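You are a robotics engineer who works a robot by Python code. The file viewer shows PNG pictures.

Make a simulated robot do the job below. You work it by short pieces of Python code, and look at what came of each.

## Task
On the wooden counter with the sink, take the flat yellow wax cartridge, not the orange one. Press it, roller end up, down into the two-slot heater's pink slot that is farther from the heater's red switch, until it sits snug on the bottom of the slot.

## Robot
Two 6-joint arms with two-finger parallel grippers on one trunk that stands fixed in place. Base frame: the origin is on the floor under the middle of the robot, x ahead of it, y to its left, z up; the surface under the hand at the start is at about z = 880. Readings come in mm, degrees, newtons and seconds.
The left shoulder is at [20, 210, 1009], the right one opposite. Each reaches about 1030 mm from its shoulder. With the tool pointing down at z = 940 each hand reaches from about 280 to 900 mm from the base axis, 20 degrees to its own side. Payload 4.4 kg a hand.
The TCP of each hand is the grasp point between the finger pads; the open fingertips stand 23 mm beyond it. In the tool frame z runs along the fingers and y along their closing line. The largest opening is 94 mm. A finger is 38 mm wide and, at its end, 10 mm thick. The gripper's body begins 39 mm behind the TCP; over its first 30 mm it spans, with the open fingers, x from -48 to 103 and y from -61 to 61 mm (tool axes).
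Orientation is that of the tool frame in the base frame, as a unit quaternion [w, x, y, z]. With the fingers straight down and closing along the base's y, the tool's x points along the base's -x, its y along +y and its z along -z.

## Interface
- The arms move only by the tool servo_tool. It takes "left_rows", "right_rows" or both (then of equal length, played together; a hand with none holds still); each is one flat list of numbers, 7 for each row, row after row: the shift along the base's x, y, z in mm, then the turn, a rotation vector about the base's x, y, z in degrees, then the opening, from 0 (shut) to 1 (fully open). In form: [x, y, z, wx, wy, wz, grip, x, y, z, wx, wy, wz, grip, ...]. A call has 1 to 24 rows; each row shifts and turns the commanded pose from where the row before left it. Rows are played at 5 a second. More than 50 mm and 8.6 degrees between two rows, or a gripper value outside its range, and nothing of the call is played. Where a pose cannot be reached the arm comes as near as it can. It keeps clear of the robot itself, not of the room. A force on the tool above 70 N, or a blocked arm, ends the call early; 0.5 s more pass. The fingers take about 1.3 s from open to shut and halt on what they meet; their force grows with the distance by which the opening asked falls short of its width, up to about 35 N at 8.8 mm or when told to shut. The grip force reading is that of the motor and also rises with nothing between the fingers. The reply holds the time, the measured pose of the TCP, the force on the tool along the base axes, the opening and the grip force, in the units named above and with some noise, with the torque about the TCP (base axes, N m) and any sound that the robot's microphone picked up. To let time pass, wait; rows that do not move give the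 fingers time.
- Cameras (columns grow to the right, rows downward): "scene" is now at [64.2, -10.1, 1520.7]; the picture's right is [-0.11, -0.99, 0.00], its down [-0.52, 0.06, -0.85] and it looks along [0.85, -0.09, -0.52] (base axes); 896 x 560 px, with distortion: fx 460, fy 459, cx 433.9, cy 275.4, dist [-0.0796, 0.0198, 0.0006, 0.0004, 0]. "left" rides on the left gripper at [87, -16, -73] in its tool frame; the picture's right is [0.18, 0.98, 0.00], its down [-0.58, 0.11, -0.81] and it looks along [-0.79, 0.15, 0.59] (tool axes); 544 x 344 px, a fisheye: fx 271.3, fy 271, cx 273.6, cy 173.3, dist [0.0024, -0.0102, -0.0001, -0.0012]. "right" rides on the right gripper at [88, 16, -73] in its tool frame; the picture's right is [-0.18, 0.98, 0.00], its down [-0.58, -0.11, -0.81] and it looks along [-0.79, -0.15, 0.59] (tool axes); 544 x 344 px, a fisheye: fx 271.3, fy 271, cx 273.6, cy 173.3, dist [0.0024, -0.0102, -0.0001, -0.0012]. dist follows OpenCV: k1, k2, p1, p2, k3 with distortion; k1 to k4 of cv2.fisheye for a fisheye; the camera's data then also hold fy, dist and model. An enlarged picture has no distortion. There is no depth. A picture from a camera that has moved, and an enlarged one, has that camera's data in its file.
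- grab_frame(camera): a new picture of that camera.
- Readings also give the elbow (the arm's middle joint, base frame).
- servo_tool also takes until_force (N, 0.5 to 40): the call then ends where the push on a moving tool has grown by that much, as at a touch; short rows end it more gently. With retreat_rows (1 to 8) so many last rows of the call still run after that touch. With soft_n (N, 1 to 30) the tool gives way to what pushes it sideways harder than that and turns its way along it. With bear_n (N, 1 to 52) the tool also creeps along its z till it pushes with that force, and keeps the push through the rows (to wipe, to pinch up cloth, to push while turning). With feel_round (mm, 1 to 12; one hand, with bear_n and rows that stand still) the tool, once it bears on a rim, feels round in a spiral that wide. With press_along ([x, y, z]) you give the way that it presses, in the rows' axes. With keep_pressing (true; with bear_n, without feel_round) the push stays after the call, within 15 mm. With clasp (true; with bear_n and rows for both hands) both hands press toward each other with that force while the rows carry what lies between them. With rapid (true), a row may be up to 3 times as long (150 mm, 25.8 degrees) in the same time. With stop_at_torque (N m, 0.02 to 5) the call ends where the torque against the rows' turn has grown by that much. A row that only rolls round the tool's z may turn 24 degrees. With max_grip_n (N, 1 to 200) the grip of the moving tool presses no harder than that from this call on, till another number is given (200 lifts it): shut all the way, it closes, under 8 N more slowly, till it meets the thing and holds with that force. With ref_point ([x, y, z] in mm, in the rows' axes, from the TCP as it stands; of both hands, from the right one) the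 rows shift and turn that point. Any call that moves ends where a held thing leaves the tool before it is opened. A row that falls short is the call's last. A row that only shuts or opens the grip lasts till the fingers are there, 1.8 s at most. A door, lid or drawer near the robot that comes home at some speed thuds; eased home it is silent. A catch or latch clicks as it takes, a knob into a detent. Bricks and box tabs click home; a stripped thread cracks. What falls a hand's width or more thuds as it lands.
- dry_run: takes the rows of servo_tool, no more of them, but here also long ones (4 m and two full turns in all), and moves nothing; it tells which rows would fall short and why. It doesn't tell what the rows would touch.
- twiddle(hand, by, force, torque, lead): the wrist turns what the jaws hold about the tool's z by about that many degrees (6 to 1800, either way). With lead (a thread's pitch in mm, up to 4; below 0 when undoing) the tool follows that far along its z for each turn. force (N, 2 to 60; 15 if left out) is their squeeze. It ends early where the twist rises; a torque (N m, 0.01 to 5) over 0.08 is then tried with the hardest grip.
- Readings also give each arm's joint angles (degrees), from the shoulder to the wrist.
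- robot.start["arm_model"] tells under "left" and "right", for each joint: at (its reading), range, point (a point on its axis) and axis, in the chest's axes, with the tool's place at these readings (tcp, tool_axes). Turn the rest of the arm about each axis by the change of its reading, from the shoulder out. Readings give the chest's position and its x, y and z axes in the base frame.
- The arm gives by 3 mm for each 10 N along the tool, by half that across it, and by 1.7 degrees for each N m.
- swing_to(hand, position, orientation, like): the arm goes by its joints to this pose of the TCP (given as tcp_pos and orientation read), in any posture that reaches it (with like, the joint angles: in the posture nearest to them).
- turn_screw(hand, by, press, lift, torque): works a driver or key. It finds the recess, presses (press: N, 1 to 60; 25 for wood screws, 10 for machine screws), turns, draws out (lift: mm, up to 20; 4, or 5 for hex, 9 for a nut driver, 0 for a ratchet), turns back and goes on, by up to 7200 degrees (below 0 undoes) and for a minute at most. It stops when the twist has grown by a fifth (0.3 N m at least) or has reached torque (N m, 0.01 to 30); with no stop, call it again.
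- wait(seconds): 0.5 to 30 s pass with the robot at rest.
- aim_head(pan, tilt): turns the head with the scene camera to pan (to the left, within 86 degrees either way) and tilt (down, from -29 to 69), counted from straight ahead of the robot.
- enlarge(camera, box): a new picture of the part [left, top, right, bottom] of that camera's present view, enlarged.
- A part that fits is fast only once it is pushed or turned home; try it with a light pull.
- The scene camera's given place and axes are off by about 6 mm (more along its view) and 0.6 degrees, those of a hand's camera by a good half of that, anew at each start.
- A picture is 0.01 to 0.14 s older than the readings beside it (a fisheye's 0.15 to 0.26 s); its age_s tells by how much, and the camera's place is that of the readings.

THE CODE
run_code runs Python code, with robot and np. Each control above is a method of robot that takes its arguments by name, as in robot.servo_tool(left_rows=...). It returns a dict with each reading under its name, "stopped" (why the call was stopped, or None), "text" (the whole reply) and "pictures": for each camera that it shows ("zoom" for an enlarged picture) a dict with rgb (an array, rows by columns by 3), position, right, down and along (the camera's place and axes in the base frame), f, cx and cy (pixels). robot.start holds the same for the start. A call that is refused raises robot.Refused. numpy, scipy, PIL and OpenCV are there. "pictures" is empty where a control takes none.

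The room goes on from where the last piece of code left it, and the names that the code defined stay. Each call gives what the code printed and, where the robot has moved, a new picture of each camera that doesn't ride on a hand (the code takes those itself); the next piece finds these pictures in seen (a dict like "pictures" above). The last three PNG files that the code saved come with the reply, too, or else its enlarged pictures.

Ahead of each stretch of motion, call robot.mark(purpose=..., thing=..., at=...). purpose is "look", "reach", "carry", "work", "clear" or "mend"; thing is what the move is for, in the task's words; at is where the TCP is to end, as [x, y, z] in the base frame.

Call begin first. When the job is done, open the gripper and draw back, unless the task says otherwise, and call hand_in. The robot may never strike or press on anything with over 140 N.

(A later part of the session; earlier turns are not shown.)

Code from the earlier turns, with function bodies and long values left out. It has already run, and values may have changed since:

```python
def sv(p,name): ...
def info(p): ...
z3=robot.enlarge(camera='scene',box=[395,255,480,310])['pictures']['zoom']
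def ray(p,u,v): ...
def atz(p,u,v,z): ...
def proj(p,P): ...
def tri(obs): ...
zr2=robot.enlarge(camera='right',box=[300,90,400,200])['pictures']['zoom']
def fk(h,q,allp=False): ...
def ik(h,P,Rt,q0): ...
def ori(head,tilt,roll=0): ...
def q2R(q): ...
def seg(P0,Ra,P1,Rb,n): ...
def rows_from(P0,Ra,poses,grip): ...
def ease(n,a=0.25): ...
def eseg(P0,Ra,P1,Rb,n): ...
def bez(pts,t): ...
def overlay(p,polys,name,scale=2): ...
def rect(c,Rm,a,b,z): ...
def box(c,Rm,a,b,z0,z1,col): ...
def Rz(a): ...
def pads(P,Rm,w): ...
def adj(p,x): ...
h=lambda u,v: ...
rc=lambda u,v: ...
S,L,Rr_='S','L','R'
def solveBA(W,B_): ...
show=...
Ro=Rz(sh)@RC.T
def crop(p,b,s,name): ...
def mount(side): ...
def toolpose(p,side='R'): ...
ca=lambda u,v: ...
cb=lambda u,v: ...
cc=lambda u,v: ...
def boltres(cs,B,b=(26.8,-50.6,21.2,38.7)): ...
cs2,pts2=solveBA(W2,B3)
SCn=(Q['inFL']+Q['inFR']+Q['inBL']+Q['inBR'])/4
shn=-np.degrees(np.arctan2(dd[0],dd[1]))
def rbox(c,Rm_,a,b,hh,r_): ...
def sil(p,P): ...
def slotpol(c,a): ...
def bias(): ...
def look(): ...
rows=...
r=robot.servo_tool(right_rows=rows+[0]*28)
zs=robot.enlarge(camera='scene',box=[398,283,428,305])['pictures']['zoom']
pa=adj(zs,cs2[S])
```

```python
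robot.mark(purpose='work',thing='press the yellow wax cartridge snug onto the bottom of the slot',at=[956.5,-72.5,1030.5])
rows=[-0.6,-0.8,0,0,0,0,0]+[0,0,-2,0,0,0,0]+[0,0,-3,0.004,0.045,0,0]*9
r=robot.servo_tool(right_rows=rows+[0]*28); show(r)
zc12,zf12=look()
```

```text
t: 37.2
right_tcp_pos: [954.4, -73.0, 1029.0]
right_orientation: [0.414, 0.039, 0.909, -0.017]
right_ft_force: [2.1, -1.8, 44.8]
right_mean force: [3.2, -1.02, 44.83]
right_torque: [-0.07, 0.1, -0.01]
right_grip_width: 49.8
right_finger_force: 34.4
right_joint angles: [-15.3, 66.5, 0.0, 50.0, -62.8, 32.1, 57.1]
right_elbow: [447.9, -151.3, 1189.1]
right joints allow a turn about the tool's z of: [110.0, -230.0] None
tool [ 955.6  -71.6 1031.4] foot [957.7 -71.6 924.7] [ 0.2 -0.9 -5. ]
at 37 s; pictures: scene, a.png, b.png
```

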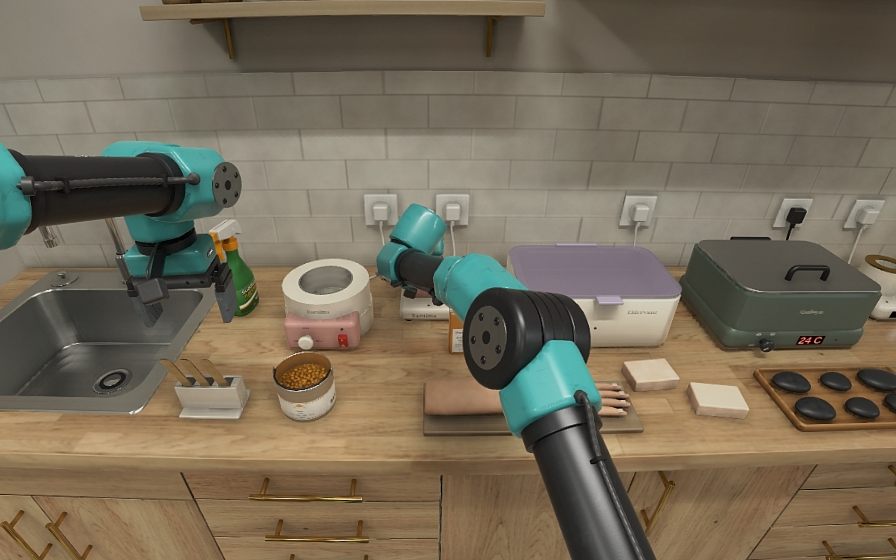

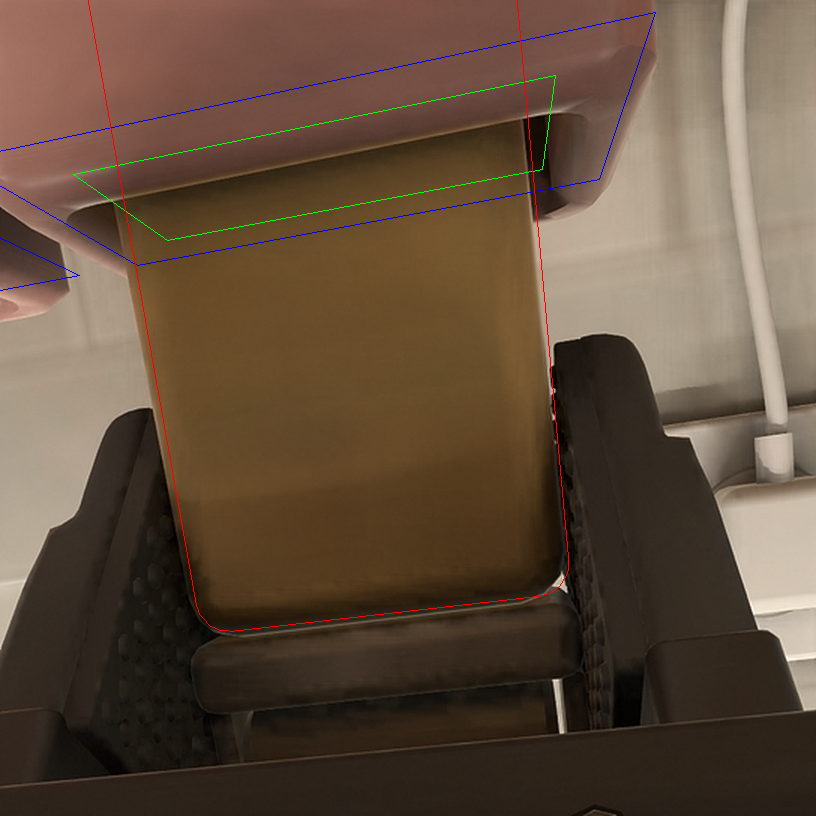

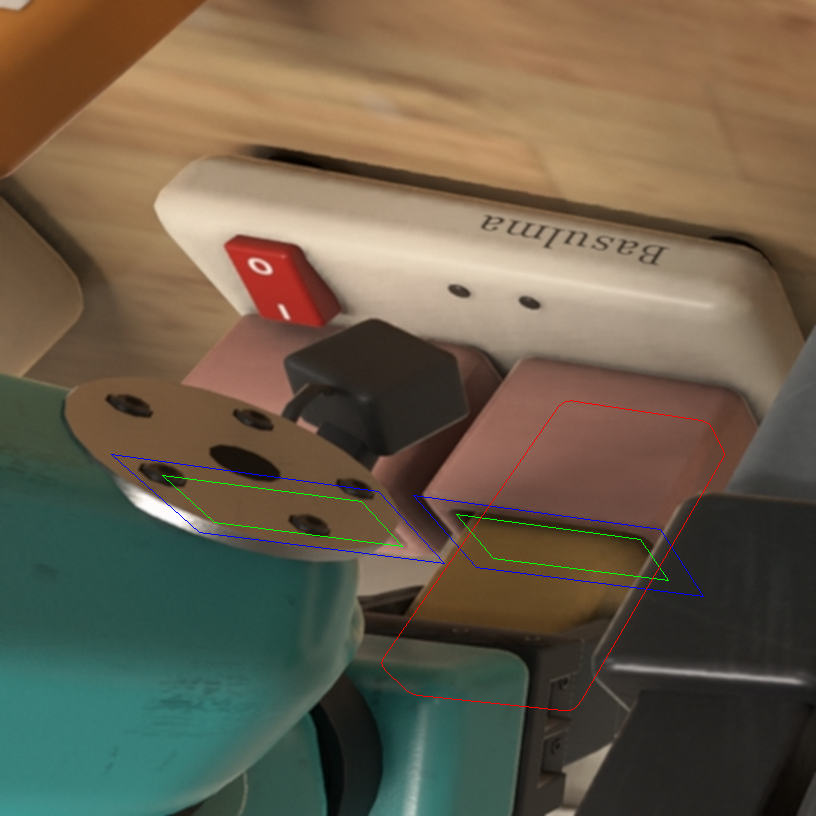

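```python
rows=[]
for dz in (4,7,7,5,2): rows+=[0,0,dz,-0.036*dz/25,-0.405*dz/25,0,0]
Pn=np.array([956.5,-72.5,1029.]); E=np.array([770,-190,1170.])
robot.mark(purpose='clear',thing='yellow wax cartridge',at=[float(x) for x in E])
r=robot.servo_tool(right_rows=rows+[0,0,0,0,0,0,0.9]); show(r)
if r['right_grip_width']>75 and r['stopped'] is None:
    path=[(bez([Pn,Pn-150*Ro[:,2],Pn-190*Ro[:,2]+[0,-30,0],E],t),Ro) for t in ease(12,.35)]
    rows=rows_from(Pn,Ro,path,1.0)
    dr=robot.dry_run(right_rows=rows)['text']; print(dr)
    if 'every row' in dr:
        r=robot.servo_tool(right_rows=rows); show(r)
        ze=robot.enlarge(camera='scene',box=[380,230,500,365])['pictures']['zoom']; sv(ze,'a.png')
        zf=robot.enlarge(camera='left',box=[25,120,110,215])['pictures']['zoom']; overlay(zf,[],'b.png',1.5)
```

```text
t: 38.9
right_tcp_pos: [957.0, -73.4, 1029.1]
right_orientation: [0.407, 0.039, 0.913, -0.017]
right_ft_force: [0.2, -0.7, -0.2]
right_torque: [0.0, 0.04, -0.01]
right_grip_width: 84.6
right_finger_force: 0.0
right_joint angles: [-15.5, 67.3, 0.0, 47.8, -59.6, 33.4, 53.9]
right_elbow: [449.6, -146.1, 1182.3]
right joints allow a turn about the tool's z of: [120.0, -220.0] None
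every row is in reach
t: 41.8
right_tcp_pos: [769.9, -191.4, 1169.3]
right_orientation: [0.408, 0.038, 0.912, -0.016]
right_ft_force: [-0.5, 0.6, -0.5]
right_torque: [-0.05, -0.01, 0.01]
right_grip_width: 93.6
right_finger_force: 0.0
right_joint angles: [-12.6, 29.8, 0.0, 97.1, -78.9, 26.8, 74.3]
right_elbow: [281.5, -286.5, 1393.4]
right joints allow a turn about the tool's z of: [100.0, -240.0] None
at 42 s; pictures: scene, a.png, b.png
```

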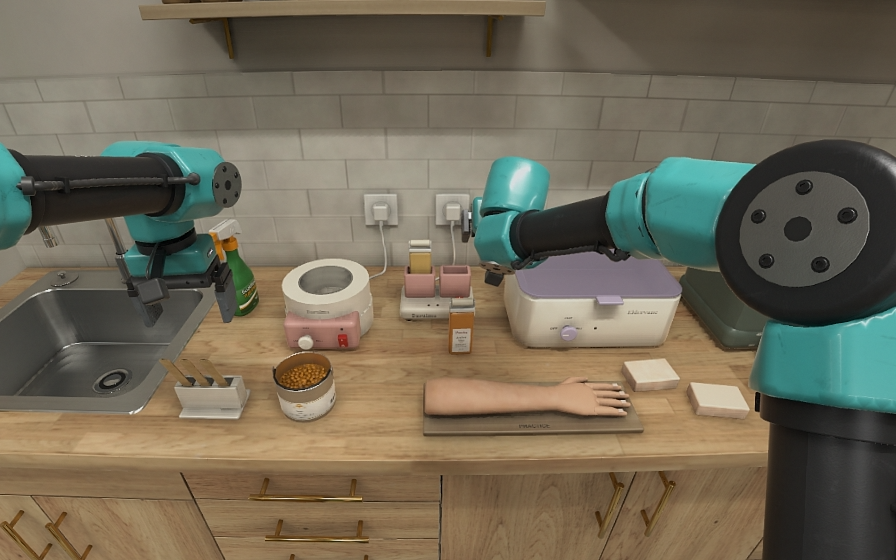

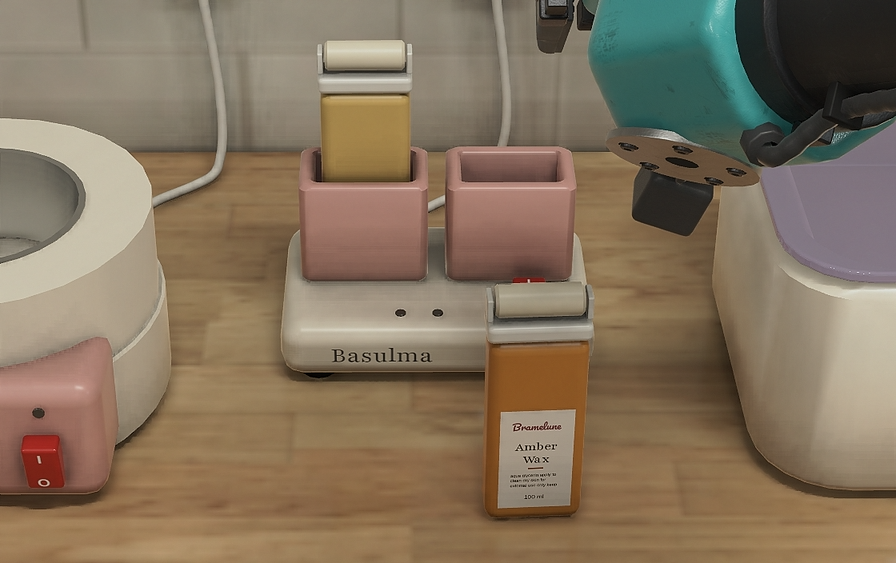

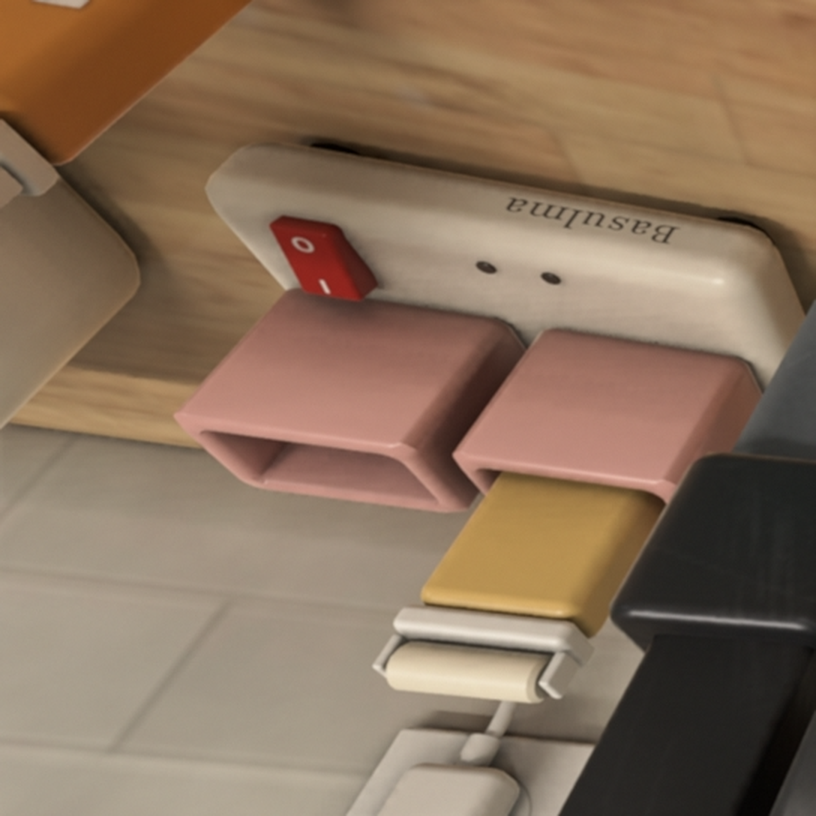

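```python
a=tri([(adj(ze,cs2[S]),320,46),(adj(zf,cs2[L]),551/1.5,691/1.5)]); b=tri([(adj(ze,cs2[S]),410,46),(adj(zf,cs2[L]),383/1.5,673/1.5)])
print(a,b,'foot z',(a[0][2]+b[0][2])/2-131.5)
zz=robot.enlarge(camera='scene',box=[395,235,450,290])['pictures']['zoom']; sv(zz,'a.png')
```

```text
(array([ 959.4,  -49.4, 1054.1]), [1.3609550692413774, 1.360955069240752]) (array([ 954. ,  -96.6, 1054.4]), [1.477499082606912, 1.477499082607026]) foot z 922.7240833057299
at 42 s; pictures: a.png
```

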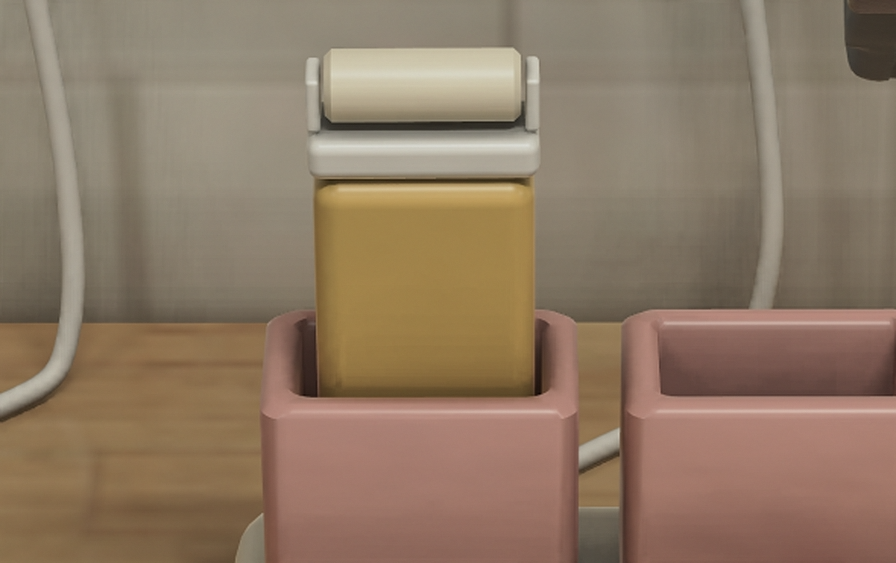

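Request:
hand_in()

```text
Handed in.
```

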